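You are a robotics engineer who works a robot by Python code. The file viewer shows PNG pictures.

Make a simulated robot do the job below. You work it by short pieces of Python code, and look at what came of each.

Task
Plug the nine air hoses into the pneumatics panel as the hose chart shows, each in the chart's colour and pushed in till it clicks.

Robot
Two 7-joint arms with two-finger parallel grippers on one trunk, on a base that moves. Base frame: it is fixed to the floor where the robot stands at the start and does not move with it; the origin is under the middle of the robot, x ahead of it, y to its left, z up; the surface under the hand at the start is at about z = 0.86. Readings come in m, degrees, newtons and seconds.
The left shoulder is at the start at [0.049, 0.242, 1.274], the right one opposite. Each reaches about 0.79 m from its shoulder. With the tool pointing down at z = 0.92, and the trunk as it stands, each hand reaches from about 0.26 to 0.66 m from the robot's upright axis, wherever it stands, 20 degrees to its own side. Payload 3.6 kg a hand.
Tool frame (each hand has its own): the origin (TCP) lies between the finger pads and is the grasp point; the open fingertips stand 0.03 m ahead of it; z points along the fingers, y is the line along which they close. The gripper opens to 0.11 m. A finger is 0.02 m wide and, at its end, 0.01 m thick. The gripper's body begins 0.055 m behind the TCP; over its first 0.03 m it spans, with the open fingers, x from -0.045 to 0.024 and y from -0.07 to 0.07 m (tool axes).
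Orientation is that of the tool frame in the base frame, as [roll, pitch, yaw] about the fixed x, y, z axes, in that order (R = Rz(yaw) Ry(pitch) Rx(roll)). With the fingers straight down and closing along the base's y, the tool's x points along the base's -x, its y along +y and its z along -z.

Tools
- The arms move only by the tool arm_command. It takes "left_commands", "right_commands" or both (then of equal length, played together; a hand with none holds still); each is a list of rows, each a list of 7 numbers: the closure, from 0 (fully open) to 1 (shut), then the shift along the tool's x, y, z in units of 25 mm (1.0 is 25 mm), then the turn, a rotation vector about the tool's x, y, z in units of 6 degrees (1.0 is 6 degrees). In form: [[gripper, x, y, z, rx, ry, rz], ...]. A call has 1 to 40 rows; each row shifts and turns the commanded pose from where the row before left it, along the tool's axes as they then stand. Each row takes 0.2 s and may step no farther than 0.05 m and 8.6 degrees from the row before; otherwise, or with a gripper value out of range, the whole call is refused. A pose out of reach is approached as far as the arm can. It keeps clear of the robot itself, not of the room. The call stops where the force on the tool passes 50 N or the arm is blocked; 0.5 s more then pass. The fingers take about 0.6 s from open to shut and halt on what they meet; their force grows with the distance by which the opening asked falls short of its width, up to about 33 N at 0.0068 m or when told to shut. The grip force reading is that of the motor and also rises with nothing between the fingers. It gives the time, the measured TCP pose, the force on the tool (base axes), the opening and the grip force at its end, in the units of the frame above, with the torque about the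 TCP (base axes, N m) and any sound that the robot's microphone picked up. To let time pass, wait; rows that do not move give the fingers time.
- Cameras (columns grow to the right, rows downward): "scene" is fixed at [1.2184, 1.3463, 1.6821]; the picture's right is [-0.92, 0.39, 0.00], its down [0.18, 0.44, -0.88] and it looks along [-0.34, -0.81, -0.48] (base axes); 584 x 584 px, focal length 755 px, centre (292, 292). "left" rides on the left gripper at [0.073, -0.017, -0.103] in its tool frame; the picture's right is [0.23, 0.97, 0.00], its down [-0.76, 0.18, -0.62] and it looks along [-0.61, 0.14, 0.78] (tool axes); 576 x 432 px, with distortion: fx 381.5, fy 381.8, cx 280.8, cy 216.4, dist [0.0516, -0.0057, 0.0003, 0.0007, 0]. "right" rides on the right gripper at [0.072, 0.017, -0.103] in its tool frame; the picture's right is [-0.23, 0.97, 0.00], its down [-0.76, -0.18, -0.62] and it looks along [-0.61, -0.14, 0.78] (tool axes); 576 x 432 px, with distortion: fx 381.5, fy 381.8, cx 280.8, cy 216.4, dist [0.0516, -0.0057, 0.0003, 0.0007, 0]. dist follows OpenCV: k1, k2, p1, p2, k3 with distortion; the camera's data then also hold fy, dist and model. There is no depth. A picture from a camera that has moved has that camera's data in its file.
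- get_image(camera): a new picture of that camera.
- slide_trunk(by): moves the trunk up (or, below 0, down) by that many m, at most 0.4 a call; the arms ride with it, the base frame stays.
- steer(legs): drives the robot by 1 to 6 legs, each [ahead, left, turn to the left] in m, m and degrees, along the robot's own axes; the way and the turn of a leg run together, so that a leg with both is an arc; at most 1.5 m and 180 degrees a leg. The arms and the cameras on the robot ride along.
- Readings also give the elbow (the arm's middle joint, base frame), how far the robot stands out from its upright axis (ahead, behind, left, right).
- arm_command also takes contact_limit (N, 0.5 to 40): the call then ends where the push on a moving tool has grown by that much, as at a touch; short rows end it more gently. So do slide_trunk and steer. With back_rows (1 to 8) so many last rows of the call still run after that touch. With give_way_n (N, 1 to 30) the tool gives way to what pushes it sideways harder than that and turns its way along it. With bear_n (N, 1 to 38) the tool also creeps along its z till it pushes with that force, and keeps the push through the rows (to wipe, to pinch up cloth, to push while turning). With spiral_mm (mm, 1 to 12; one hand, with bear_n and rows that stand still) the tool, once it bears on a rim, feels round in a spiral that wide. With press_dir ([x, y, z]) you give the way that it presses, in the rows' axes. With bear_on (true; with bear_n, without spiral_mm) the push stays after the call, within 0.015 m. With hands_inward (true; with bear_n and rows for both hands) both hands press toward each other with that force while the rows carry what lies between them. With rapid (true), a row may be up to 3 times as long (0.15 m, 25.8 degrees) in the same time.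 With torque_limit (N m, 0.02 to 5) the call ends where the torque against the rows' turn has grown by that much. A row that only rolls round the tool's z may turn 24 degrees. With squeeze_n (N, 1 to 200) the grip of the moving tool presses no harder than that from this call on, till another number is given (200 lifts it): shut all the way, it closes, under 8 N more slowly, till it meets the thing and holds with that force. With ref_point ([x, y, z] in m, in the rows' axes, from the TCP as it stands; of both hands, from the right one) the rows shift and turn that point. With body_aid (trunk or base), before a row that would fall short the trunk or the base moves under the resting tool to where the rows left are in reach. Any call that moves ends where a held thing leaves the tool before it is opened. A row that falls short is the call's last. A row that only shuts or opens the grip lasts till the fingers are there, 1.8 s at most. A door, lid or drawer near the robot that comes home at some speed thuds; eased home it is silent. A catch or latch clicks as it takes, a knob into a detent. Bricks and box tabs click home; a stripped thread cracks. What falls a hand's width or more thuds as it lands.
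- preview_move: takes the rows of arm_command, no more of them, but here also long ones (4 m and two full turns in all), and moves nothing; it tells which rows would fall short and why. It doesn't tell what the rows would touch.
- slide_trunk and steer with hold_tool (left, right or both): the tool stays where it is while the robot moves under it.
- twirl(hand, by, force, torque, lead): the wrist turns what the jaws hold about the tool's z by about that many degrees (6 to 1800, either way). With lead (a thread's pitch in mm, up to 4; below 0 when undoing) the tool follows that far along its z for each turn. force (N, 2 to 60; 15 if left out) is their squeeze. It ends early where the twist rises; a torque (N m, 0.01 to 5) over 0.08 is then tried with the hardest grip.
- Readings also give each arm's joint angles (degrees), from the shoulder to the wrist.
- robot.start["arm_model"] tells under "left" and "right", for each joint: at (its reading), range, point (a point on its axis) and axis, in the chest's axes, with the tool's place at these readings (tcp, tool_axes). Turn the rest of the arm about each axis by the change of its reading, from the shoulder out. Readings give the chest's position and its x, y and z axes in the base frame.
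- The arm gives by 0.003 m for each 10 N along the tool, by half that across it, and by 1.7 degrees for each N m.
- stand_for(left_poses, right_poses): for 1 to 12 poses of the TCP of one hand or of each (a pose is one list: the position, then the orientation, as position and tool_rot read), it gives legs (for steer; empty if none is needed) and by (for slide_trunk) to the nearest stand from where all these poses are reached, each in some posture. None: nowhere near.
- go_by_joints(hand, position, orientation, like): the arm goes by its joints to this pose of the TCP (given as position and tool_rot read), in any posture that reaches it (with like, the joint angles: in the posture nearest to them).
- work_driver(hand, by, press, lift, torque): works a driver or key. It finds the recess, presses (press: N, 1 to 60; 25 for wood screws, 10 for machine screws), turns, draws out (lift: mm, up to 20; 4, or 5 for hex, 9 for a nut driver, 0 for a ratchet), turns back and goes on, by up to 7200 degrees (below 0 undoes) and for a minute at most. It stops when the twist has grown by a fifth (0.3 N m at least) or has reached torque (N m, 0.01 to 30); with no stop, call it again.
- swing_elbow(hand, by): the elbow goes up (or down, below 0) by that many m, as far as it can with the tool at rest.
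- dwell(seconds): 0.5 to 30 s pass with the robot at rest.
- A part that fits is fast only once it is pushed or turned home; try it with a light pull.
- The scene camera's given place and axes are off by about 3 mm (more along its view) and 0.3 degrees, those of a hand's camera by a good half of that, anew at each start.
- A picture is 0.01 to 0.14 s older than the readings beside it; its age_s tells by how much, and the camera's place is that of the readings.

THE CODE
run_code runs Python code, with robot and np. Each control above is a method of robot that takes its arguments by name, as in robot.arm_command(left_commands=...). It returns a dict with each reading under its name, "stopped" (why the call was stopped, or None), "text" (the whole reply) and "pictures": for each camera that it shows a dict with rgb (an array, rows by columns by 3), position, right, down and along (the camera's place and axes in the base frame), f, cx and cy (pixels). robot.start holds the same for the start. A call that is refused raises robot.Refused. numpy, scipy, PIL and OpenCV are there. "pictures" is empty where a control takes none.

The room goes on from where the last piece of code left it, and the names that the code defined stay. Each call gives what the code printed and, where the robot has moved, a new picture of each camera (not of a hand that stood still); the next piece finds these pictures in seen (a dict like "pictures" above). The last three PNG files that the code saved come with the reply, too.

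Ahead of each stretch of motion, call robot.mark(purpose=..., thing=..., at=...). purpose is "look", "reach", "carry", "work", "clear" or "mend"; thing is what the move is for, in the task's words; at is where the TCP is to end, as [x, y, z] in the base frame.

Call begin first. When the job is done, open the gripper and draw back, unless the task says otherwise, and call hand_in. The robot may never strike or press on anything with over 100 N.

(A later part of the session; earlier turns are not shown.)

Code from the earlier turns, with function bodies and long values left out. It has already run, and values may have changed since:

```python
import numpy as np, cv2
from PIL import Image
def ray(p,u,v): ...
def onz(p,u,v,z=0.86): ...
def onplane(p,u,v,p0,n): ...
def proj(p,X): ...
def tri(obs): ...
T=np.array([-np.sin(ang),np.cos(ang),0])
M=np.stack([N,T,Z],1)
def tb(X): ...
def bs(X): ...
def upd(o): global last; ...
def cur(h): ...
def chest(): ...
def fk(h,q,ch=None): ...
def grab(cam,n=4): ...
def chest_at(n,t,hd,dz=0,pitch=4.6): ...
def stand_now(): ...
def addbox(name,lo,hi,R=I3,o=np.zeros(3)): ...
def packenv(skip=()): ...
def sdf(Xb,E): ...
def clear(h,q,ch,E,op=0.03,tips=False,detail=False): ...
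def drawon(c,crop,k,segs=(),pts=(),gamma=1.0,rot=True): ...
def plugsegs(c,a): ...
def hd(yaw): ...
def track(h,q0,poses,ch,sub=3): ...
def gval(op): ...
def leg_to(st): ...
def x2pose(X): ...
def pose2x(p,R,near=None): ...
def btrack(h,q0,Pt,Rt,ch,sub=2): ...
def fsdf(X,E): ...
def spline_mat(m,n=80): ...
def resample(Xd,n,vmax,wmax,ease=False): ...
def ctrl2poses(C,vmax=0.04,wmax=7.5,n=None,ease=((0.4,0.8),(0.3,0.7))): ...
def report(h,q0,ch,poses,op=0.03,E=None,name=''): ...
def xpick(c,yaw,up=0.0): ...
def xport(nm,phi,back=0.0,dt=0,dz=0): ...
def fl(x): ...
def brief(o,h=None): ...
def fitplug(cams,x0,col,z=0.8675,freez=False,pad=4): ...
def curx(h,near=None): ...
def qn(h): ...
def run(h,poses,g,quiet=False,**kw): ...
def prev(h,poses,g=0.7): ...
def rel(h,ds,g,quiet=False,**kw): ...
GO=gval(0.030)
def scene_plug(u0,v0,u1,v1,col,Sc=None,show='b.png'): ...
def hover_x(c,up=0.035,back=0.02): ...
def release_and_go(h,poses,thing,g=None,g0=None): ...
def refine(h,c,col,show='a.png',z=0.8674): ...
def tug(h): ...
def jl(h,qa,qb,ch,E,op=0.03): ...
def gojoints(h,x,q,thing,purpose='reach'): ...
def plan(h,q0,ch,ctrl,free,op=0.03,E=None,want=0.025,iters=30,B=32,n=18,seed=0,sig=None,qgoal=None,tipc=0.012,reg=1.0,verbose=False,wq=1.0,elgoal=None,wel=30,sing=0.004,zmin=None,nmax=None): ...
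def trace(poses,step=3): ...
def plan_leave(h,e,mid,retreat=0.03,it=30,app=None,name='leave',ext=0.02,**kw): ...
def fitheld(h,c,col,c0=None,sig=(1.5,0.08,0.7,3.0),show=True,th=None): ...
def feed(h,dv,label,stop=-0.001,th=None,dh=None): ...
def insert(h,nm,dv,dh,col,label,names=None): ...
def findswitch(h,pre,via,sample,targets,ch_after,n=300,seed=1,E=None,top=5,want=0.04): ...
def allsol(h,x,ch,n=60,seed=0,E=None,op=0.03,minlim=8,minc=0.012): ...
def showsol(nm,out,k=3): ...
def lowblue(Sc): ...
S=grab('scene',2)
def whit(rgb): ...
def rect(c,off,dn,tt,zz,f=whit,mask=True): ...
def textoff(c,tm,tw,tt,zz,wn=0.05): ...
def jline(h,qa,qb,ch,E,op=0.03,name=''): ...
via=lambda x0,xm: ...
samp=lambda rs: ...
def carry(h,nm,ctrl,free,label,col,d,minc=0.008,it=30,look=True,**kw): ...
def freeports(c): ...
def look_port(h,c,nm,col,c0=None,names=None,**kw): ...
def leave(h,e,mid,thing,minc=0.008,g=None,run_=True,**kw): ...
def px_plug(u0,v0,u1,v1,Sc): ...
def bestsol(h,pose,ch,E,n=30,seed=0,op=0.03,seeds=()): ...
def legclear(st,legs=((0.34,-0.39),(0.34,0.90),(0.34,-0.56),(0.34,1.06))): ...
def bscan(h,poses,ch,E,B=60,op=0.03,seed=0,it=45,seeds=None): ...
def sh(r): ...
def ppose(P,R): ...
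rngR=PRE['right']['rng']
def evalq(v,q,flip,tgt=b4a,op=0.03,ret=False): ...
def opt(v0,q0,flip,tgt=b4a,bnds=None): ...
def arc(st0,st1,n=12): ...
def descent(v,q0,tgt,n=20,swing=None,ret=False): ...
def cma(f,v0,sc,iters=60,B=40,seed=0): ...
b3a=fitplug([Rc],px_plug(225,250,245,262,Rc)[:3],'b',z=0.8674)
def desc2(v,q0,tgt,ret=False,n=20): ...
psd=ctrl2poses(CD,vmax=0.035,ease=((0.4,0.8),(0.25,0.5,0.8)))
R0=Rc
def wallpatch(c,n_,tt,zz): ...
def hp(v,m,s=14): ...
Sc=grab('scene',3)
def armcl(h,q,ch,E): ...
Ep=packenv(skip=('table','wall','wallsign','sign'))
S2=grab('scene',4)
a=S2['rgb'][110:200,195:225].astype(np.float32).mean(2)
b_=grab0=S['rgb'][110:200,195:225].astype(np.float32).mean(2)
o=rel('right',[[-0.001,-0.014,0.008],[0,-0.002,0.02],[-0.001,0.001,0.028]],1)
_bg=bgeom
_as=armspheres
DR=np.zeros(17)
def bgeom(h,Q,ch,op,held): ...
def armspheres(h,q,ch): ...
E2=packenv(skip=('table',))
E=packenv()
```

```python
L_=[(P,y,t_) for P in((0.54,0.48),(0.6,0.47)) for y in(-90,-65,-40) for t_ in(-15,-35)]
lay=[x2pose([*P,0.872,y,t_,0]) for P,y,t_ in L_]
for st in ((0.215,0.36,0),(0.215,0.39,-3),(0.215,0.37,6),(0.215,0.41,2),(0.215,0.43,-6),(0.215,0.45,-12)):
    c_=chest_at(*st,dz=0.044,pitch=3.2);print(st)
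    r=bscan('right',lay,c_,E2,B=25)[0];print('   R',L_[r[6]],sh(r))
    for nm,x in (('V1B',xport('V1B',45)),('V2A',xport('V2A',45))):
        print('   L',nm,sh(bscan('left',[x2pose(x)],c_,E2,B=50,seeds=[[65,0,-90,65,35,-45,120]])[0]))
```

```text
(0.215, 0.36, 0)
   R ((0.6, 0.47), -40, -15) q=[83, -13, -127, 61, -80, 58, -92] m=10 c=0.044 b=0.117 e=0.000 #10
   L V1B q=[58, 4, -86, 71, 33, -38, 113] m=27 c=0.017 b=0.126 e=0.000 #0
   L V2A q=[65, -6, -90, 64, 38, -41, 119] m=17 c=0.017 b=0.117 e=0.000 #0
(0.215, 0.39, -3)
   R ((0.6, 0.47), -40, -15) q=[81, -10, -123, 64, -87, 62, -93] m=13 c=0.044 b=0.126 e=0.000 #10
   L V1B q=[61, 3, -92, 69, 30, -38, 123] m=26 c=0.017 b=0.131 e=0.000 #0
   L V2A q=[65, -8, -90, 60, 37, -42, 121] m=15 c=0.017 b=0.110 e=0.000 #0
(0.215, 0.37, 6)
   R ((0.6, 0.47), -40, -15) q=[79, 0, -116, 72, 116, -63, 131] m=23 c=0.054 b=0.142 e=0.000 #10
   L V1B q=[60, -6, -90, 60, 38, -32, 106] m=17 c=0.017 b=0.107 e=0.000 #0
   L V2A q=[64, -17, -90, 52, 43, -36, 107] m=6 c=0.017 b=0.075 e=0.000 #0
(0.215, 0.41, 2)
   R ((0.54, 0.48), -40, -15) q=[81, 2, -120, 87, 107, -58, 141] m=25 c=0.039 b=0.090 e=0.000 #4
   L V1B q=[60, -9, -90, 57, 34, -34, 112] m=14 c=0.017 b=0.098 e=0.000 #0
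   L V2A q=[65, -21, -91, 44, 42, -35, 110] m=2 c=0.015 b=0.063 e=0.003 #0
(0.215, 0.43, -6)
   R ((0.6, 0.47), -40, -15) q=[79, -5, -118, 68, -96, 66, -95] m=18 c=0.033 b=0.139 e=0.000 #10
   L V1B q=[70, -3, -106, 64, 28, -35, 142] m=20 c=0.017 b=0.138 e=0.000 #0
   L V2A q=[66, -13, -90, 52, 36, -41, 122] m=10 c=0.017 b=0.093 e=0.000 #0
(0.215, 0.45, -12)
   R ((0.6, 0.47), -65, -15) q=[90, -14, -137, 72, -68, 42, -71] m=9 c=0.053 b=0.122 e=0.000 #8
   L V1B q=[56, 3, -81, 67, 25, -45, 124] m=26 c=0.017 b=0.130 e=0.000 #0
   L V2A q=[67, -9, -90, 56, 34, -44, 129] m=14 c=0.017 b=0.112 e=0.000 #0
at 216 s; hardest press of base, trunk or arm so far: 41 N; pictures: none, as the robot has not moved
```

```python
S56=(0.213,0.40,-3);ch=chest();E2=packenv(skip=('table',))
x=curx('right',near=-90);Xs=[pose2x(*p_,near=-90) for p_ in psd]
base_=[x+[0,0.008,0.02,0,0,0],Xs[16],Xs[13],Xs[11]+[0,0,0,0,0,0]]
free0=np.array([[0.897,-0.06,1.32,-90,-62,0],[0.86,-0.06,1.55,-112,-78,0],[0.83,-0.03,1.83,-128,-92,0],[0.66,0.02,1.86,-120,-92,0],[0.47,0.12,1.80,-100,-90,0]])
def hangline(X):
    P,R=x2pose(X);tip=X[:,:3];tail=(R@np.array([np.sin(np.radians(57)),0,np.cos(np.radians(57))]))@M
    hz=tail[:,:2]/np.linalg.norm(tail[:,:2],axis=1)[:,None];return np.c_[tip[:,:2]+0.09*hz,tip[:,2]-0.60+0.07*tail[:,2]]
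def liftcost(v,ret=False,n=34):
    C=np.array([x,*base_,*v.reshape(-1,6)]);Xd=spline_mat(len(C),90)@C;cs=resample(Xd,n,0.04,7.5);X=np.stack([np.interp(np.linspace(0,cs[-1],n+1)[1:],cs,Xd[:,k]) for k in range(6)],1)
    Pt,Rt=x2pose(X);Q=btrack('right',qn('right'),Pt[None],Rt[None],ch,sub=2)[0]
    G,rr,p,R=bgeom('right',Q,ch,0.013,None);cl=(fsdf(G,E2).reshape(n,-1)-rr).min(1);hi=X[:,2]>1.22
    hdc=(np.linalg.norm(G-(ch[0]+[0,0,0.25]),axis=2)-rr).min(1)-0.12
    mg=np.minimum(Q-rngR[:,0],rngR[:,1]-Q);mg[:,3]=np.minimum(mg[:,3],Q[:,3]-25);err=np.linalg.norm(p-Pt,axis=1);H=hangline(X)
    stp=np.abs(np.diff(np.vstack([qn('right'),Q]),axis=0))/(cs[-1]/n)
    over=(H[:,0]<0.865)&(H[:,0]>0.66)
    cost=cs[-1]*0.5+(np.maximum(0.03-cl[hi],0)**2).sum()*2e4+(np.maximum(15-mg,0)**2).sum()*0.03+np.maximum(err-0.003,0).sum()*300+(np.maximum(stp-10,0)**2).sum()*0.03+(np.maximum(0.04-hdc,0)**2).sum()*1e4
    cost+=(np.minimum(np.maximum(1.26-H[:,2],0),np.maximum(0.875-H[:,0],0))**2*(H[:,0]>0.66)).sum()*3e4+(np.maximum(1.19-H[:,2],0)**2*(H[:,0]<=0.66)).sum()*3e4+((v[-6:]-free0[-1])**2/np.array([0.03,0.04,0.03,15,12,15])**2).sum()
    return (cost,C,Q,cl,H,hdc) if ret else cost
b=cma(liftcost,free0.ravel(),np.tile([0.015,0.025,0.025,7,7,7],5),iters=30,B=28);c,CL,Q,cl,H,hdc=liftcost(b[1],ret=True);print(round(c,1),CL.round(3))
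psl=ctrl2poses(CL,vmax=0.038,ease=((0.4,0.8),(0.25,0.5,0.75)));Q,er=track('right',qn('right'),psl,ch);H=hangline(np.array([pose2x(*p_) for p_ in psl]))
for i in range(0,len(psl),2): print(i,Q[i].round(0).astype(int),H[i].round(2),clear('right',Q[i],ch,E2,0.013,detail=True),armcl('right',Q[i],ch,Ep)[6:10].min())
print(len(psl),er.max(),hdc.min(),prev('right',psl[:40],1))
```

```text
15.1 [[   0.909   -0.09     0.924  -89.137  -57.301   -0.216]
 [   0.909   -0.082    0.944  -89.137  -57.301   -0.216]
 [   0.899   -0.069    0.99   -85.364  -60.912    2.998]
 [   0.897   -0.064    1.092  -84.19   -60.113    2.578]
 [   0.899   -0.061    1.159  -84.788  -58.469   -0.272]
 [   0.906   -0.04     1.288  -97.112  -61.159  -12.635]
 [   0.853   -0.013    1.548 -110.888  -79.039   18.813]
 [   0.818    0.043    1.86  -127.117 -102.343   18.447]
 [   0.682    0.047    1.817 -109.469  -90.339   -4.015]
 [   0.474    0.122    1.801  -98.973  -89.609    0.594]]
0 [  22   62  -32   58  -59   61 -111] [0.91 0.   0.37] (0.0126, 'postR', 'body') 0.016
2 [  24   68  -32   66  -58   64 -105] [0.9  0.02 0.44] (0.0114, 'postR', 'arm6') 0.011
4 [ 27  75 -31  75 -59  65 -96] [0.89 0.03 0.51] (0.0117, 'postR', 'arm6') 0.012
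6 [ 32  81 -30  82 -62  64 -86] [0.89 0.03 0.58] (0.0149, 'postR', 'arm6') 0.015
8 [ 36  87 -27  90 -66  57 -72] [0.9  0.04 0.66] (0.027, 'plate', 'rail') 0.053
10 [ 43  87 -23  95 -77  59 -55] [0.9  0.05 0.73] (0.042, 'wall', 'rail') 0.1
12 [ 55  82 -21  96 -89  68 -39] [0.9  0.06 0.81] (0.0438, 'wallsign', 'rail') 0.123
14 [  70   75  -22   95 -101   76  -25] [0.9  0.06 0.89] (0.0588, 'wallsign', 'rail') 0.126
16 [  85   68  -25   94 -113   82  -12] [0.91 0.06 0.97] (0.0774, 'wallsign', 'rail') 0.143
18 [  99   61  -30   90 -124   87   -3] [0.91 0.07 1.05] (0.1085, 'wall', 'rail') 0.177
20 [ 112   52  -35   84 -136   89    3] [0.91 0.07 1.12] (0.1299, 'wall', 'rail') 0.226
22 [ 123   44  -40   75 -144   89    4] [0.89 0.07 1.2 ] (0.1555, 'wall', 'rail') 0.282
24 [ 133   35  -43   64 -147   89    0] [0.85 0.09 1.26] (0.1942, 'wall', 'rail') 0.34
26 [ 138   31  -45   64 -144   94   -7] [0.76 0.13 1.28] (0.2561, 'wall', 'rail') 0.375
28 [ 140   27  -45   69 -142   98   -5] [0.67 0.15 1.28] (0.2844, 'chart', 'arm15') 0.394
30 [ 141   23  -45   73 -142  100    0] [0.58 0.18 1.27] (0.2856, 'chart', 'arm15') 0.414
32 [ 142   17  -45   74 -143  100    6] [0.52 0.2  1.26] (0.2863, 'chart', 'arm16') 0.435
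34 [ 143   14  -45   74 -143  100    9] [0.49 0.21 1.26] (0.2863, 'chart', 'arm16') 0.445
35 8.68051866944357e-06 0.13909413158071626 True
at 216 s; hardest press of base, trunk or arm so far: 41 N; pictures: scene
```

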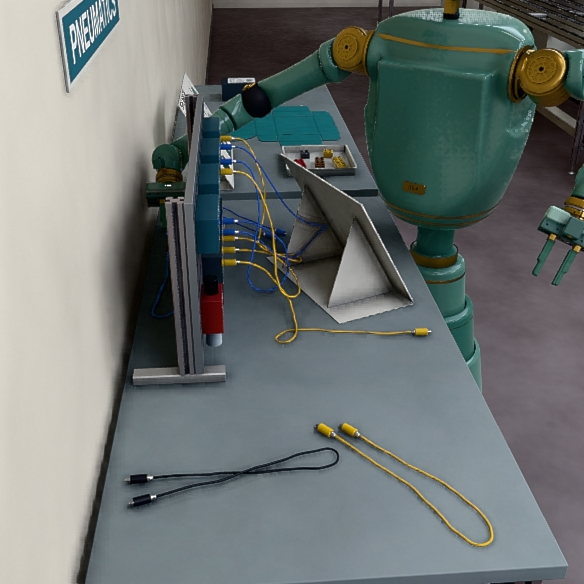

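```python
robot.mark(purpose='carry',thing='blue air hose from behind the panel',at=fl(psl[-1][0]))
o=run('right',psl[:24],1)
Sc=grab('scene',2);Image.fromarray(drawon(Sc,(100,0,330,330),3,gamma=0.7,rot=False)).save('a.png')
print(hangline(curx('right')[None]))
```

```text
right x [   0.8082    0.0326    1.7783 -120.6057  -94.4599   15.1729] F [-0.1 -0.  -0.4] op 0.012 grip 33.1 q [129.1, 38.5, -43.2, 67.9, -146.0, 88.0, 3.3]
t 222.0 stopped: None stand [ 0.218 -0.134 48.1  ] chest z 1.3169
  >> hardest press of base, trunk or arm so far: 41 N
[[0.8831 0.0825 1.2376]]
at 223 s; hardest press of base, trunk or arm so far: 41 N; pictures: scene, right, a.png
```

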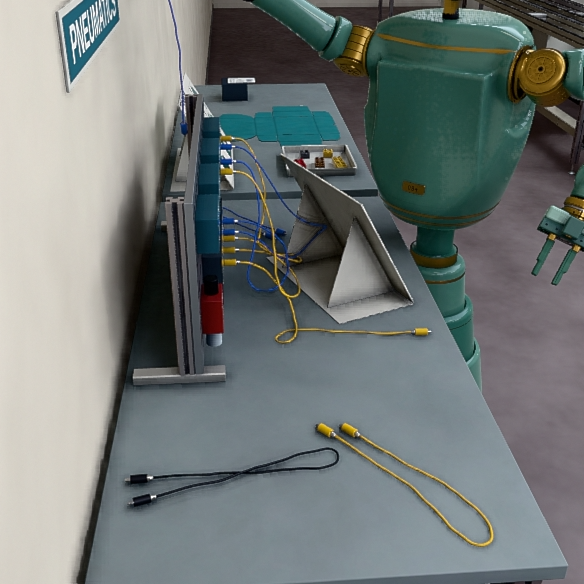

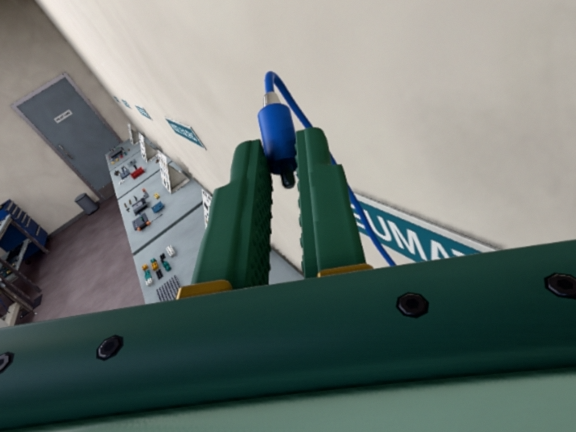

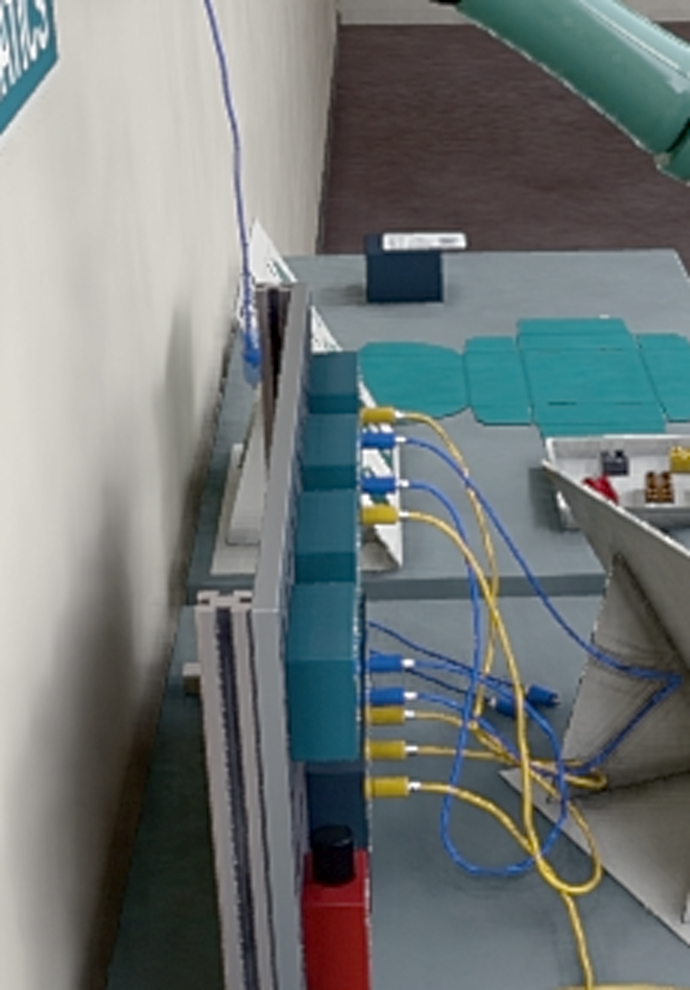

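```python
print(tb(onplane(Sc,184,135,bs([0,0.08,0]),T)))
x=curx('right',near=-120);rest=np.array([x,x+[-0.005,0.003,0.07,0,-2,-3],[0.70,0.05,1.85,-111,-92,0],CL[-1]+[0,0,0.005,0,0,0]])
ps=ctrl2poses(rest,vmax=0.038,ease=((0.4,0.8),(0.3,0.6,0.8)));q=report('right',qn('right'),chest(),ps,op=0.013)
print(hangline(np.array([pose2x(*p_) for p_ in ps])).round(2))
cc_=[(min(clear('left',qn('left'),chest_at(*s,dz=0.044,pitch=3.2),E).min(),clear('right',q,chest_at(*s,dz=0.044,pitch=3.2),E).min()),legclear(s)) for s in arc(stand_now(),S56,8)];print(np.round(cc_,3).tolist())
if prev('right',ps,1) and np.min(cc_)>0.04:
    robot.mark(purpose='carry',thing='blue air hose from behind the panel',at=fl(fk('right',q,chest_at(*S56,dz=0.044,pitch=3.2))[0]))
    o=run('right',ps,1)
    if not o['stopped']:
        o=upd(robot.steer(legs=[leg_to(S56)]));brief(o,'right')
```

```text
[0.8438 0.08   1.2139]
: n=12 err=0.0000 clear=(0.1721, 'wall', 'rail')@0 body=0.224 lim=18(j5) step=7 q6min=88 q=[ 144.   14.  -46.   72. -142.   99.    8.] el=[ 0.58 -0.17  1.57]
[[0.88 0.08 1.25]
 [0.86 0.09 1.28]
 [0.81 0.11 1.29]
 [0.77 0.13 1.3 ]
 [0.72 0.14 1.3 ]
 [0.68 0.15 1.29]
 [0.64 0.17 1.29]
 [0.6  0.18 1.28]
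 [0.56 0.19 1.28]
 [0.52 0.2  1.27]
 [0.5  0.21 1.27]
 [0.49 0.21 1.26]]
[[0.226, 0.057], [0.209, 0.118], [0.192, 0.175], [0.173, 0.228], [0.159, 0.282], [0.159, 0.337], [0.159, 0.344], [0.159, 0.279], [0.159, 0.219]]
right x [  0.4748   0.1208   1.8032 -98.7028 -89.4668   0.5964] F [-0.  -0.9 -0.3] op 0.012 grip 33.6 q [144.3, 15.6, -48.1, 73.6, -139.1, 97.7, 10.1]
t 231.8 stopped: None stand [ 0.218 -0.134 48.1  ] chest z 1.3184
  >> hardest press of base, trunk or arm so far: 41 N
right x [   0.5801    0.3417    1.8016 -149.6028  -89.4443    0.5755] F [ 0.  -0.7 -0.8] op 0.012 grip 33.0 q [144.2, 15.6, -48.1, 73.7, -139.2, 97.7, 10.2]
t 237.3 stopped: stopped in leg 1: the robot was blocked (trunk on something outside, ahead, 0.79 m up); the commanded pose is now the measured one stand [ 0.22   0.377 -2.1  ] chest z 1.3186
  >> the trunk leant on something, up to 35 N
  >> hardest press of base, trunk or arm so far: 41 N
  >> stops so far: 1
  >> stopped in leg 1: the robot was blocked (trunk on something outside, ahead, 0.79 m up); the commanded pose is now the measured one
at 238 s; hardest press of base, trunk or arm so far: 41 N; pictures: scene, right, left
```

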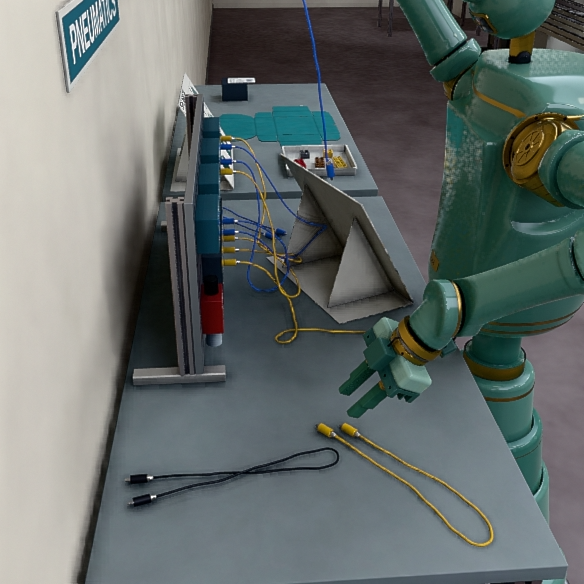

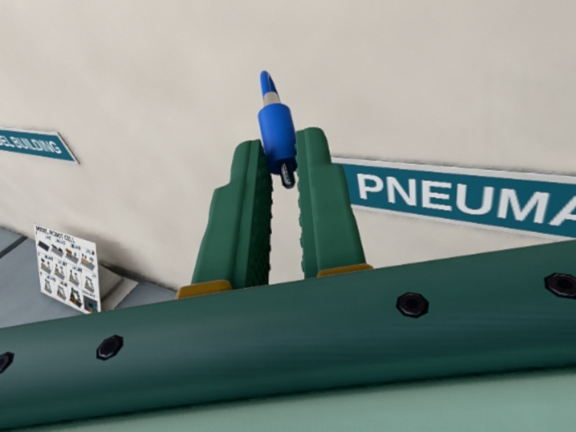

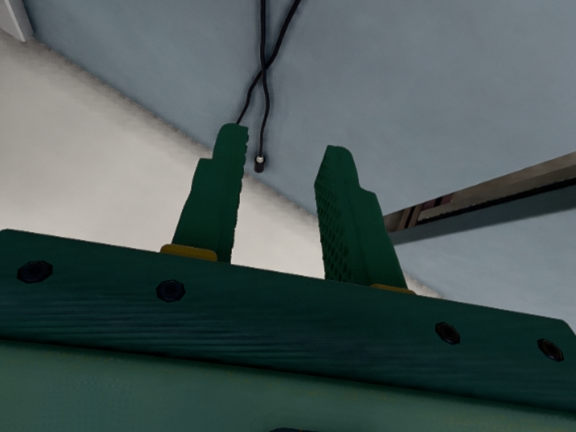

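```python
def hangline(X):
    P,R=x2pose(X);tip=X[:,:3];tail=(R@np.array([np.sin(np.radians(57)),0,np.cos(np.radians(57))]))@M
    return np.c_[tip[:,:2]+0.085*tail[:,:2]*(1+0.4*np.maximum(tail[:,2:3],0)),tip[:,2]-0.603+0.07*tail[:,2]]
def laycost(v,q0,ch,track_,ret=False,n=30,E_=None,Hbox=((0.52,0.68),(0.44,0.53)),yawr=(-100,-30)):
    E_=E_ or E2;x0=pose2x(*fk('right',q0,ch)[:2],near=-120);V=v.reshape(-1,6).copy();g=V[-1]
    g[5]=np.clip(g[5],-8,8);g[2]=0.872+0.03*np.sin(np.radians(max(0,g[4]+57)))
    C=np.array([x0,*V[:-1],g+[0,0,0.03,0,0,0],g]);Xd=spline_mat(len(C),90)@C;cs=resample(Xd,n,0.04,7.5);X=np.stack([np.interp(np.linspace(0,cs[-1],n+1)[1:],cs,Xd[:,k]) for k in range(6)],1)
    Pt,Rt=x2pose(X);Q=btrack('right',q0,Pt[None],Rt[None],ch,sub=2)[0]
    G,rr,p,R=bgeom('right',Q,ch,0.013,None);cl=(fsdf(G,E_).reshape(n,-1)-rr).min(1)
    hdc=(np.linalg.norm(G-(ch[0]+[0,0,0.25]),axis=2)-rr).min(1)-0.12
    Gc=(G-ch[0])@ch[1];bc=(np.sqrt(Gc[...,0]**2+Gc[...,1]**2+(Gc[...,2]-np.clip(Gc[...,2],-0.25,-0.03))**2)-0.175-rr)[:,:-3].min(1)
    mg=np.minimum(Q-rngR[:,0],rngR[:,1]-Q);mg[:,3]=np.minimum(mg[:,3],Q[:,3]-25);err=np.linalg.norm(p-Pt,axis=1);H=hangline(X)
    stp=np.abs(np.diff(np.vstack([q0,Q]),axis=0))/(cs[-1]/n);s=0.862-H[:,2];on=(s>-0.06)&(s<track_[-1][0])
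    want=np.stack([np.interp(s,track_[:,0],track_[:,k]) for k in(1,2)],1)
    cost=cs[-1]*0.4+(np.maximum(0.045-cl,0)**2).sum()*2e4+(np.maximum(13-mg,0)**2).sum()*0.03+np.maximum(err-0.003,0).sum()*300+(np.maximum(stp-10,0)**2).sum()*0.03+(np.maximum(0.04-hdc,0)**2).sum()*1e4+(np.maximum(0.045-bc,0)**2).sum()*5e3
    cost+=(((H[:,:2]-want)**2).sum(1)*on).sum()*500+max(0,g[4]+45)*0.15+max(0,-60-g[4])
    for k in(0,1): cost+=(max(0,Hbox[k][0]-g[k])+max(0,g[k]-Hbox[k][1]))*300
    cost+=(max(0,yawr[0]-g[3])+max(0,g[3]-yawr[1]))*0.3
    return (cost,C,Q,cl,H,bc,mg) if ret else cost
trk=np.array([[0,0.72,0.56],[0.22,0.50,0.56],[0.32,0.45,0.54]])
v0=np.array([[0.68,0.47,1.50,-115,-70,0],[0.55,0.48,1.25,-85,-45,0],[0.49,0.48,1.10,-65,-30,0],[0.6,0.47,0.885,-55,-25,0]])
sc=np.tile([0.025,0.02,0.025,10,10,8],4);rs_={}
for st in ((0.2,0.41,-2),(0.2,0.39,3)):
    c_=chest_at(*st,dz=0.044,pitch=3.2);b=cma(lambda v:laycost(v,qn('right'),c_,trk),v0.ravel(),sc,iters=35,B=28);rs_[st]=b
    c,C,Q,cl,H,bc,mg=laycost(b[1],qn('right'),c_,trk,ret=True);print(st,round(c,1),'clear',cl.min().round(3),'body',bc.min().round(3),'mg',mg.min(0).round(0),Q[-1].round(0));print(C.round(3))
    for nm,x in (('V2A',xport('V2A',42)),): print('   L',nm,sh(bscan('left',[x2pose(x)],c_,E2,B=50,seeds=[[65,0,-90,65,35,-45,120]])[0]))
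```

```text
(0.2, 0.41, -2) 16.4 clear 0.042 body 0.046 mg [30. 13. 37. 21. 25. 67. 69.] [  77.  -10. -110.   60. -114.   88. -103.]
[[   0.569    0.374    1.802 -149.272  -89.479    0.596]
 [   0.765    0.475    1.488 -138.733  -64.711   -2.763]
 [   0.536    0.484    1.282  -79.951  -41.507  -20.687]
 [   0.452    0.456    1.128  -63.574  -27.568    4.999]
 [   0.606    0.469    0.926  -32.818   -4.971    8.   ]
 [   0.606    0.469    0.896  -32.818   -4.971    8.   ]]
   L V2A q=[67, -18, -90, 45, 45, -38, 110] m=5 c=0.017 b=0.078 e=0.000 #0
(0.2, 0.39, 3) 15.8 clear 0.044 body 0.049 mg [29. 15. 39. 17. 25. 66. 73.] [  76.   -8. -108.   62. -113.   88.  -99.]
[[   0.571    0.386    1.802 -144.272  -89.479    0.596]
 [   0.778    0.473    1.517 -144.01   -58.97    -7.45 ]
 [   0.517    0.489    1.261  -76.803  -44.606  -21.588]
 [   0.472    0.443    1.124  -66.959  -29.115    5.532]
 [   0.59     0.484    0.925  -32.577   -8.       8.   ]
 [   0.59     0.484    0.895  -32.577   -8.       8.   ]]
   L V2A q=[66, -21, -90, 42, 48, -36, 102] m=2 c=0.015 b=0.065 e=0.005 #0
at 238 s; hardest press of base, trunk or arm so far: 41 N; pictures: none, as the robot has not moved
```

```python
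ch=chest()
for nm,x in (('V2A',xport('V2A',42)),('V2A',xport('V2A',35)),('V1B',xport('V1B',45)),('V1A',xport('V1A',35))): print('   L',nm,sh(bscan('left',[x2pose(x)],ch,E2,B=50,seeds=[[65,0,-90,65,35,-45,120]])[0]))
b=cma(lambda v:laycost(v,qn('right'),ch,trk),rs_[(0.2,0.39,3)][1],sc*0.8,iters=40,B=28)
c,CLay,Q,cl,H,bc,mg=laycost(b[1],qn('right'),ch,trk,ret=True);print(round(c,1),'clear',cl.min().round(3),'body',bc.min().round(3),'mg',mg.min(0).round(0),Q[-1].round(0));print(CLay.round(3));print(H[::2].round(2))
print(clear('right',Q[-1],ch,E2,0.013,detail=True))
```

```text
L V2A q=[66, -8, -90, 61, 41, -45, 118] m=15 c=0.017 b=0.112 e=0.000 #0
   L V2A q=[68, -12, -90, 58, 47, -52, 114] m=11 c=0.017 b=0.103 e=0.000 #0
   L V1B q=[60, 4, -88, 70, 31, -38, 118] m=27 c=0.017 b=0.132 e=0.000 #0
   L V1A q=[66, 2, -87, 74, 45, -57, 115] m=25 c=0.017 b=0.131 e=0.000 #0
15.1 clear 0.044 body 0.044 mg [29. 14. 28. 14. 13. 67. 69.] [  81.   -9. -119.   64.  -88.   72. -103.]
[[   0.58     0.34     1.802 -149.612  -89.465    0.589]
 [   0.79     0.488    1.527 -162.194  -71.996  -20.908]
 [   0.527    0.488    1.22   -70.814  -68.962  -47.741]
 [   0.463    0.44     1.059  -59.821  -43.723   -5.585]
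 [   0.574    0.457    0.921  -32.529  -18.908    4.174]
 [   0.574    0.457    0.891  -32.529  -18.908    4.174]]
[[0.66 0.39 1.23]
 [0.69 0.42 1.17]
 [0.72 0.46 1.11]
 [0.74 0.49 1.04]
 [0.74 0.52 0.97]
 [0.72 0.55 0.9 ]
 [0.68 0.57 0.83]
 [0.62 0.57 0.76]
 [0.56 0.57 0.7 ]
 [0.5  0.55 0.64]
 [0.46 0.54 0.57]
 [0.44 0.53 0.5 ]
 [0.45 0.52 0.44]
 [0.47 0.51 0.38]
 [0.49 0.5  0.31]]
(0.0438, 'chart', 'arm9')
at 238 s; hardest press of base, trunk or arm so far: 41 N; pictures: none, as the robot has not moved
```

```python
ps=ctrl2poses(CLay,vmax=0.036,wmax=7,ease=((0.4,0.8),(0.3,0.6)));print(len(ps));report('right',qn('right'),ch,ps,op=0.013,E=E2)
ok=prev('right',ps[:40],1)
if ok:
    robot.mark(purpose='carry',thing='blue air hose, to the free part of the table',at=fl(ps[-1][0]))
    o=run('right',ps[:40],1)
    if len(ps)>40 and not o['stopped']: o=run('right',ps[40:],1)
    Sc=grab('scene',3);Image.fromarray(drawon(Sc,(180,200,480,480),4,gamma=0.7,rot=False)).save('a.png')
```

```text
31
: n=31 err=0.0000 clear=(0.0431, 'chart', 'arm9')@30 body=0.045 lim=13(j5) step=11 q6min=32 q=[  81.   -9. -119.   64.  -88.   72. -104.] el=[0.54 0.2  1.24]
right x [  0.5715   0.4563   0.8893 -32.6322 -19.0545   4.2544] F [-0.   0.7  1. ] op 0.0123 grip 32.9 q [80.2, -8.9, -118.0, 64.2, -88.7, 72.3, -103.4]
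t 249.3 stopped: None stand [ 0.22   0.377 -2.1  ] chest z 1.3186
  >> hardest press of base, trunk or arm so far: 41 N
  >> stops so far: 1
at 249 s; hardest press of base, trunk or arm so far: 41 N; pictures: scene, right, a.png
```

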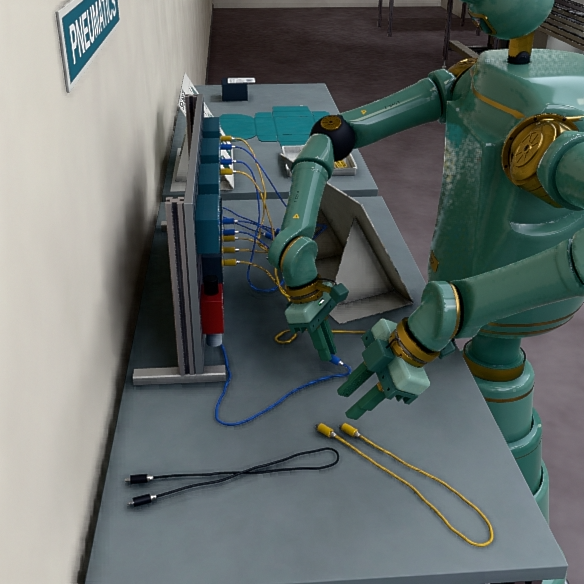

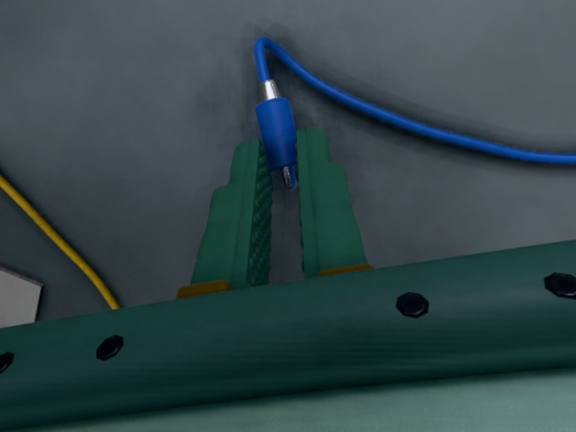

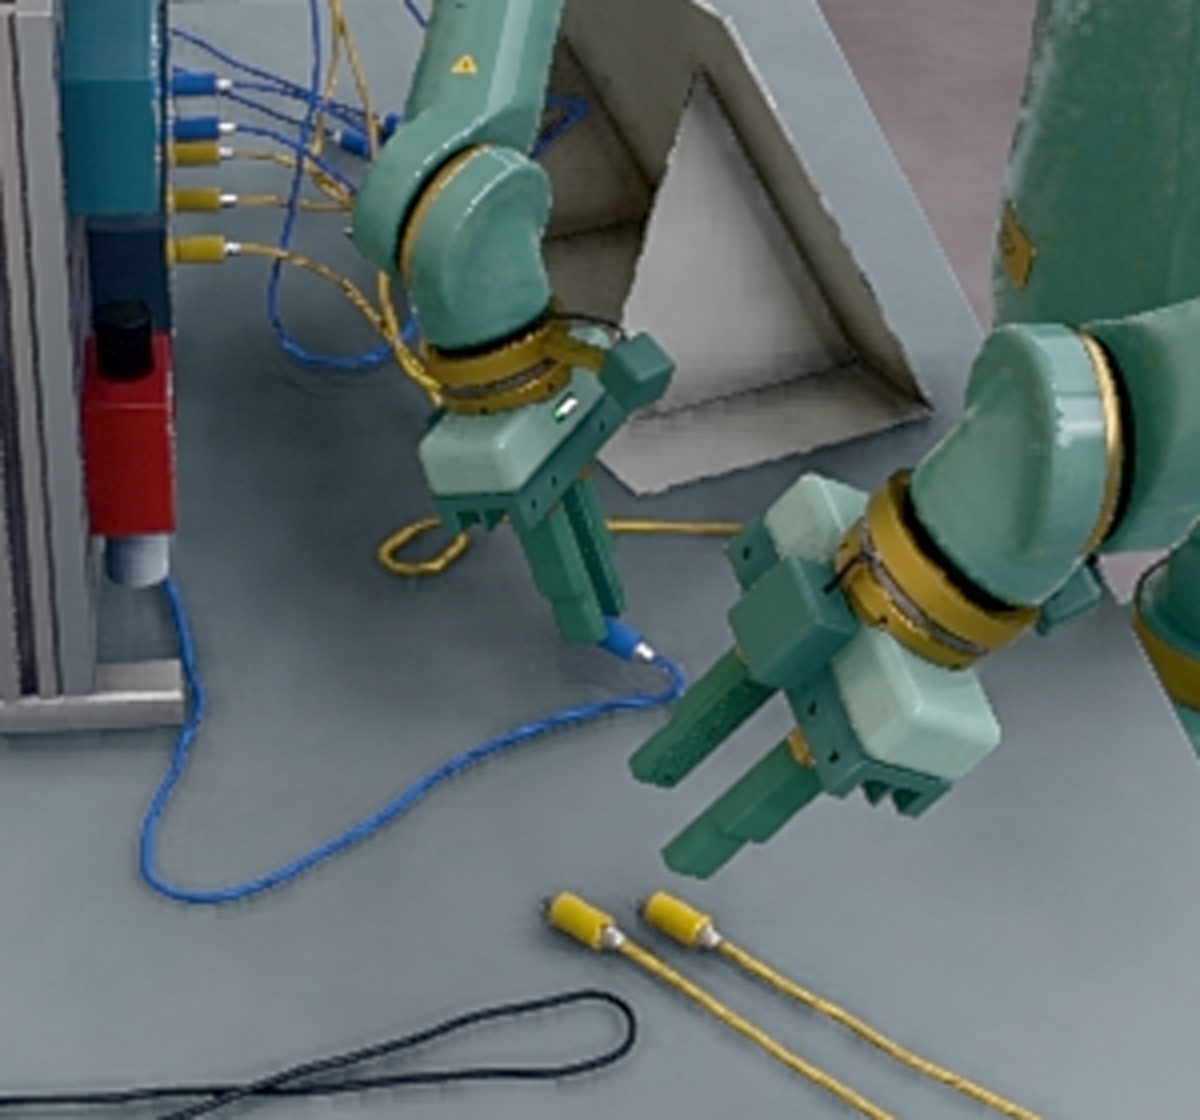

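```python
def tri_curve(cA,uvA,cB,uvB): return tb(tri([(cA,*uvA),(cB,*uvB)])) if False else None
# hanging PUSHER B hose, from the view from above (R0) and the scene picture
def hosepts(c,uvs,zs): return np.array([tb(onz(c,u,v,z)) for (u,v),z in zip(uvs,zs)])
def match(cA,uv,cB,poly):
    o_,d_=ray(cA,*uv);Xs=o_+d_*np.linspace(0.2,0.8,300)[:,None];P=proj(cB,Xs);poly=np.array(poly,float);pp=np.vstack([np.linspace(poly[i],poly[i+1],20) for i in range(len(poly)-1)])
    D=np.linalg.norm(P[:,None]-pp[None],axis=2).min(1);i=D.argmin();return tb(Xs[i]).round(3),D[i].round(1)
polyY=[(235,139),(245,140),(252,148),(258,162),(262,180),(264,198),(262,215),(260,230),(259,240)]
for uv in ((240,174),(222,180),(212,172),(214,155),(220,135),(222,122)): print(match(R0,uv,Sc,polyY))
addbox('hosePB',[0.675,-0.165,1.06],[0.74,-0.125,1.14]);addbox('hosePB2',[0.655,-0.14,0.97],[0.69,-0.07,1.07]);addbox('hosePB3',[0.65,-0.08,0.88],[0.68,0.0,0.98]);addbox('hoseGR',[0.64,0.0,0.95],[0.74,0.10,1.14])
E2=packenv(skip=('table',))
for ln in(-18,-8,2,10):
    for fl_ in(0,1):
        x=[b3a[0],b3a[1],0.865,b3a[2]+180*fl_,ln*(1-2*fl_),0]
        r=bscan('right',[x2pose(x)],chest(),E2,B=100)[0];print(ln,fl_,sh(r),clear('right',r[1],chest(),E2,0.028,detail=True))
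```

```text
(array([ 0.725, -0.159,  1.129]), np.float64(0.2))
(array([ 0.672, -0.097,  0.984]), np.float64(0.1))
(array([ 0.673, -0.101,  1.031]), np.float64(0.1))
(array([ 0.704, -0.127,  1.127]), np.float64(0.1))
(array([ 0.684, -0.009,  0.949]), np.float64(0.1))
(array([ 0.728, -0.105,  1.146]), np.float64(0.3))
-18 0 q=[25, 65, -43, 82, 71, -71, -97] m=58 c=-0.003 b=0.296 e=0.000 #0 (-0.0034, 'hosePB2', 'rail')
-18 1 q=[67, 70, -103, 82, -131, 53, -118] m=33 c=-0.003 b=0.314 e=0.000 #0 (-0.0034, 'hosePB2', 'rail')
-8 0 q=[20, 30, 15, 72, 55, -110, -120] m=48 c=-0.002 b=0.198 e=0.000 #0 (-0.002, 'hosePB2', 'rail')
-8 1 q=[34, 63, -49, 72, -137, 77, -149] m=23 c=-0.002 b=0.295 e=0.000 #0 (-0.0019, 'hosePB2', 'rail')
2 0 q=[48, 60, -64, 58, 104, -81, -116] m=34 c=-0.003 b=0.295 e=0.000 #0 (-0.0034, 'hosePB2', 'rail')
2 1 q=[39, 56, -44, 58, 96, -90, 66] m=34 c=-0.003 b=0.285 e=0.000 #0 (-0.0034, 'hosePB2', 'rail')
10 0 q=[77, 52, -126, 41, -71, 72, 4] m=17 c=0.004 b=0.292 e=0.000 #0 (0.0038, 'hosePB2', 'rail')
10 1 q=[44, 24, 37, 41, 132, 120, 144] m=17 c=0.004 b=0.219 e=0.000 #0 (0.0038, 'hosePB2', 'rail')
at 249 s; hardest press of base, trunk or arm so far: 41 N; pictures: none, as the robot has not moved
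```

```python
addbox('hosePB',[0.68,-0.165,1.07],[0.74,-0.12,1.14]);addbox('hosePB2',[0.663,-0.125,0.97],[0.685,-0.085,1.07]);addbox('hosePB3',[0.66,-0.085,0.88],[0.69,0.0,0.98])
x=curx('right',near=-30);yw=b3a[2]-360;eh=np.array([b3a[0]-0.008,b3a[1]-0.01,0.905,yw,0,0])
ctrl=[x+[0,0,0.012,0,0,0],x+[0.0,-0.003,0.08,-3,0,0],[0.57,0.38,1.22,-80,-30,0],[0.53,0.05,1.30,-160,-25,0],[0.54,-0.24,1.12,-215,-8,0],eh+[-0.025,-0.02,0.07,0,0,0],eh]
best=None
for seed in range(2):
    C=plan('right',qn('right'),chest(),ctrl,[2,3,4],iters=35,n=26,want=0.04,seed=seed)
    if best is None or plan.cost<best[0]: best=(plan.cost,C)
C=best[1];ps=ctrl2poses(C,ease=((0.3,0.7),(0.3,0.7)));print(best[0],C.round(3));q=report('right',qn('right'),chest(),ps)
Q,er=track('right',qn('right'),ps,chest());E=packenv();cl=[clear('right',q_,chest(),E,0.028,detail=True) for q_ in Q];print([(i,c[0],c[1],c[2]) for i,c in enumerate(cl) if c[0]<0.035])
if min(c[0] for c in cl)>0.012 and np.minimum(Q-rngR[:,0],rngR[:,1]-Q).min()>7 and len(ps)<=40 and prev('right',ps):
    o=release_and_go('right',ps,'blue air hose at right',g=gval(0.026),g0=gval(0.03))
    Rc=grab('right',4);b3n=fitplug([Rc],b3a[:3],'b',z=0.8674);print(b3n)
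    Image.fromarray(drawon(Rc,(0,0,576,330),2.5,plugsegs(bs([b3n[0],b3n[1],0.8674]),hd(b3n[2])),gamma=0.6)).save('a.png')
```

```text
39.28964663434864 [[   0.572    0.457    0.89   -32.572  -19.093    4.171]
 [   0.571    0.456    0.901  -32.632  -19.055    4.254]
 [   0.571    0.453    0.969  -35.632  -19.055    4.254]
 [   0.562    0.376    1.198  -85.823  -33.412    3.006]
 [   0.532    0.045    1.284 -145.301  -29.21    13.095]
 [   0.542   -0.261    1.081 -204.473    0.8      9.519]
 [   0.592   -0.215    0.975 -228.974    0.       0.   ]
 [   0.617   -0.195    0.905 -228.974    0.       0.   ]]
: n=32 err=0.0000 clear=(0.0208, 'hosePB2', 'rail')@31 body=0.105 lim=11(j4) step=10 q6min=63 q=[  88.   66. -123.   68.  -93.   63.   27.] el=[ 0.38 -0.15  1.29]
[(29, 0.0325, 'hosePB', 'rail'), (30, 0.0258, 'hosePB2', 'rail'), (31, 0.0208, 'hosePB2', 'rail')]
right x [  0.6203  -0.1968   0.9059 131.0003  -0.1      0.2   ] F [0.4 0.1 0.7] op 0.0265 grip 0.1 q [88.3, 66.0, -123.4, 67.2, -92.6, 63.8, 26.3]
t 256.7 stopped: None stand [ 0.22   0.377 -2.1  ] chest z 1.3171
  >> hardest press of base, trunk or arm so far: 41 N
  >> stops so far: 1
[  0.6236  -0.1861 131.5221   0.8674]
at 257 s; hardest press of base, trunk or arm so far: 41 N; pictures: scene, right, a.png
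```

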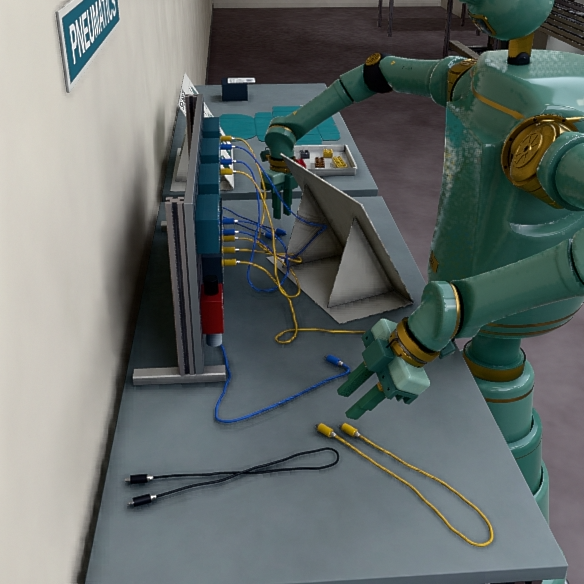

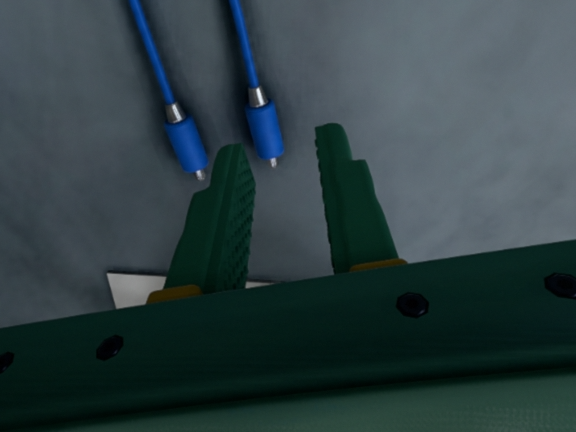

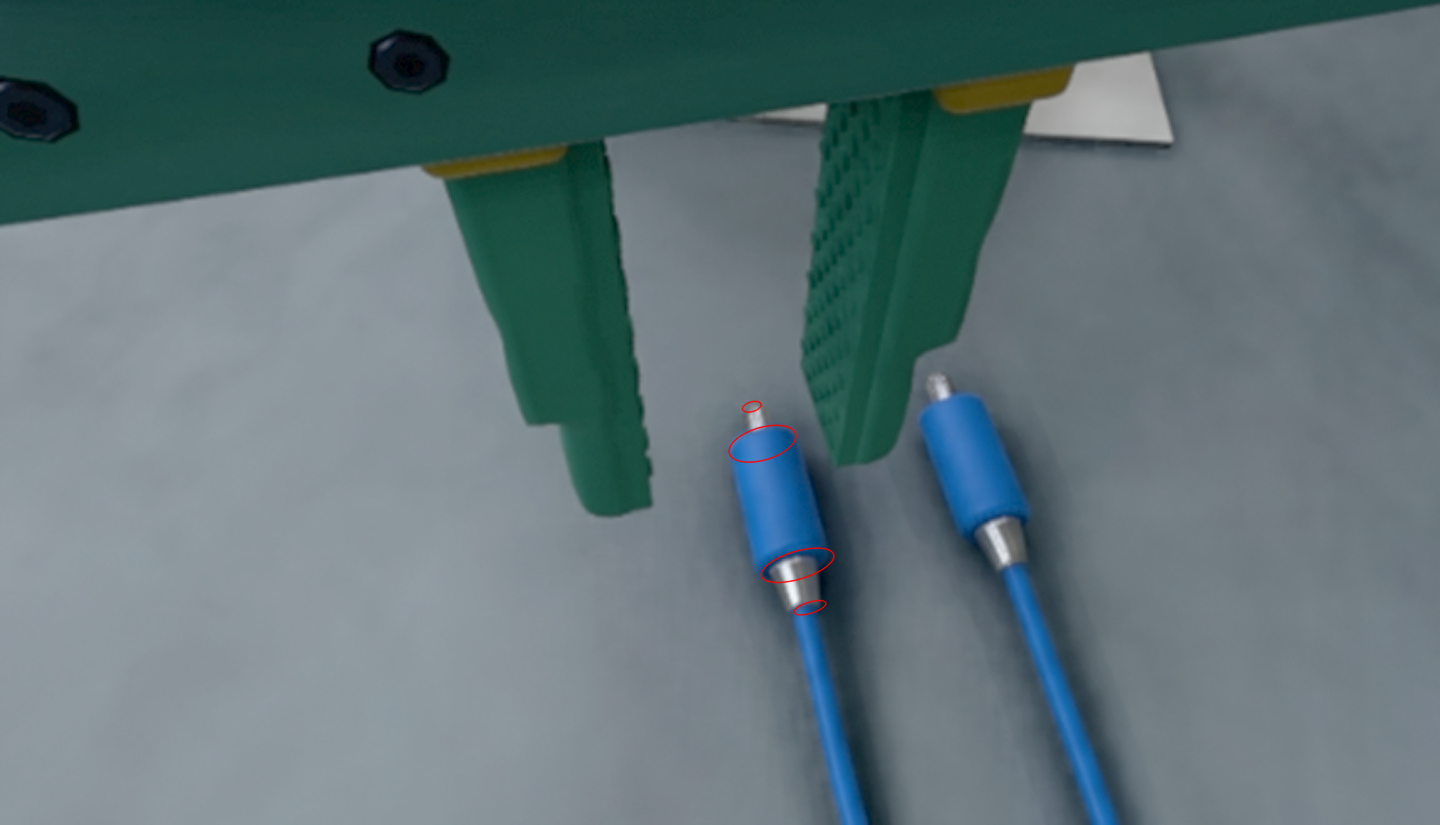

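```python
Sc=grab('scene',5);h4=scene_plug(326,357,341,363,'b',Sc);print(h4)
ch=chest();E=packenv();E2=packenv(skip=('table',));print(qn('left'),curx('left'))
e=hover_x(h4,up=0.035,back=0.02);x=curx('left')
C=plan('left',qn('left'),ch,[(x+e)/2+[0,0,0.02,0,0,0],e+[-0.005,0.005,0.03,0,0,0],e],[0],iters=20,want=0.04)
ps=ctrl2poses(C);report('left',qn('left'),ch,ps)
Q,er=track('left',qn('left'),ps+ctrl2poses(np.array([e,xpick(h4,h4[2])]),vmax=0.02),ch);print(Q.round(0))
```

```text
[  0.5631   0.4393 -49.1003   0.8674]
[ 33.1 103.1 -69.  132.3  39.6 -28.6  95.4] [ 0.5886  0.7666  1.0082 11.1418 32.9755 18.3737]
: n=11 err=0.0000 clear=(0.0616, 'table', 'finger')@10 body=0.049 lim=9(j4) step=7 q6min=29 q=[ 35.  47. -78. 128.  41. -70.  56.] el=[0.4  0.82 1.12]
[[ 32. 101. -68. 133.  39. -29.  93.]
 [ 31.  97. -67. 133.  40. -32.  89.]
 [ 30.  92. -66. 134.  42. -36.  83.]
 [ 31.  86. -66. 134.  44. -41.  77.]
 [ 31.  80. -67. 135.  45. -46.  72.]
 [ 32.  74. -68. 135.  46. -52.  68.]
 [ 34.  67. -70. 134.  46. -58.  65.]
 [ 35.  61. -73. 134.  45. -64.  62.]
 [ 35.  54. -75. 132.  44. -68.  59.]
 [ 35.  49. -78. 130.  42. -71.  57.]
 [ 35.  47. -78. 128.  41. -70.  56.]
 [ 35.  47. -78. 126.  40. -69.  55.]
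 [ 34.  45. -79. 123.  39. -67.  54.]
 [ 34.  43. -79. 120.  38. -66.  53.]
 [ 34.  43. -79. 119.  37. -65.  53.]]
at 257 s; hardest press of base, trunk or arm so far: 41 N; pictures: b.png
```

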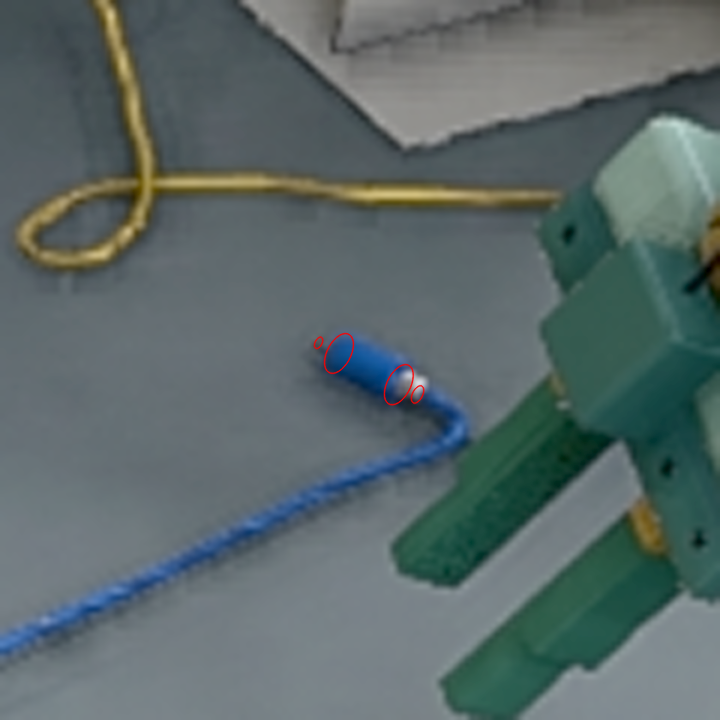

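```python
if prev('left',ps):
    robot.mark(purpose='reach',thing='blue air hose, first plug',at=fl(ps[-1][0]))
    o=run('left',ps,GO);h4=refine('left',h4,'b')
    Lc=grab('left',4);Image.fromarray(drawon(Lc,(0,0,576,300),2.5,gamma=0.6)).save('b.png')
```

```text
left x [  0.5489   0.4552   0.9008 -49.3455  33.      -0.0839] F [ 0.  -0.7 -0.3] op 0.0304 grip 0.1 q [34.2, 47.7, -78.0, 127.6, 40.0, -69.3, 54.7]
t 259.4 stopped: None stand [ 0.22   0.377 -2.1  ] chest z 1.3194
  >> hardest press of base, trunk or arm so far: 41 N
  >> stops so far: 1
plug [  0.5626   0.4363 -44.5382   0.8674] was [  0.5631   0.4393 -49.1003   0.8674]
at 259 s; hardest press of base, trunk or arm so far: 41 N; pictures: scene, left, a.png, b.png
```

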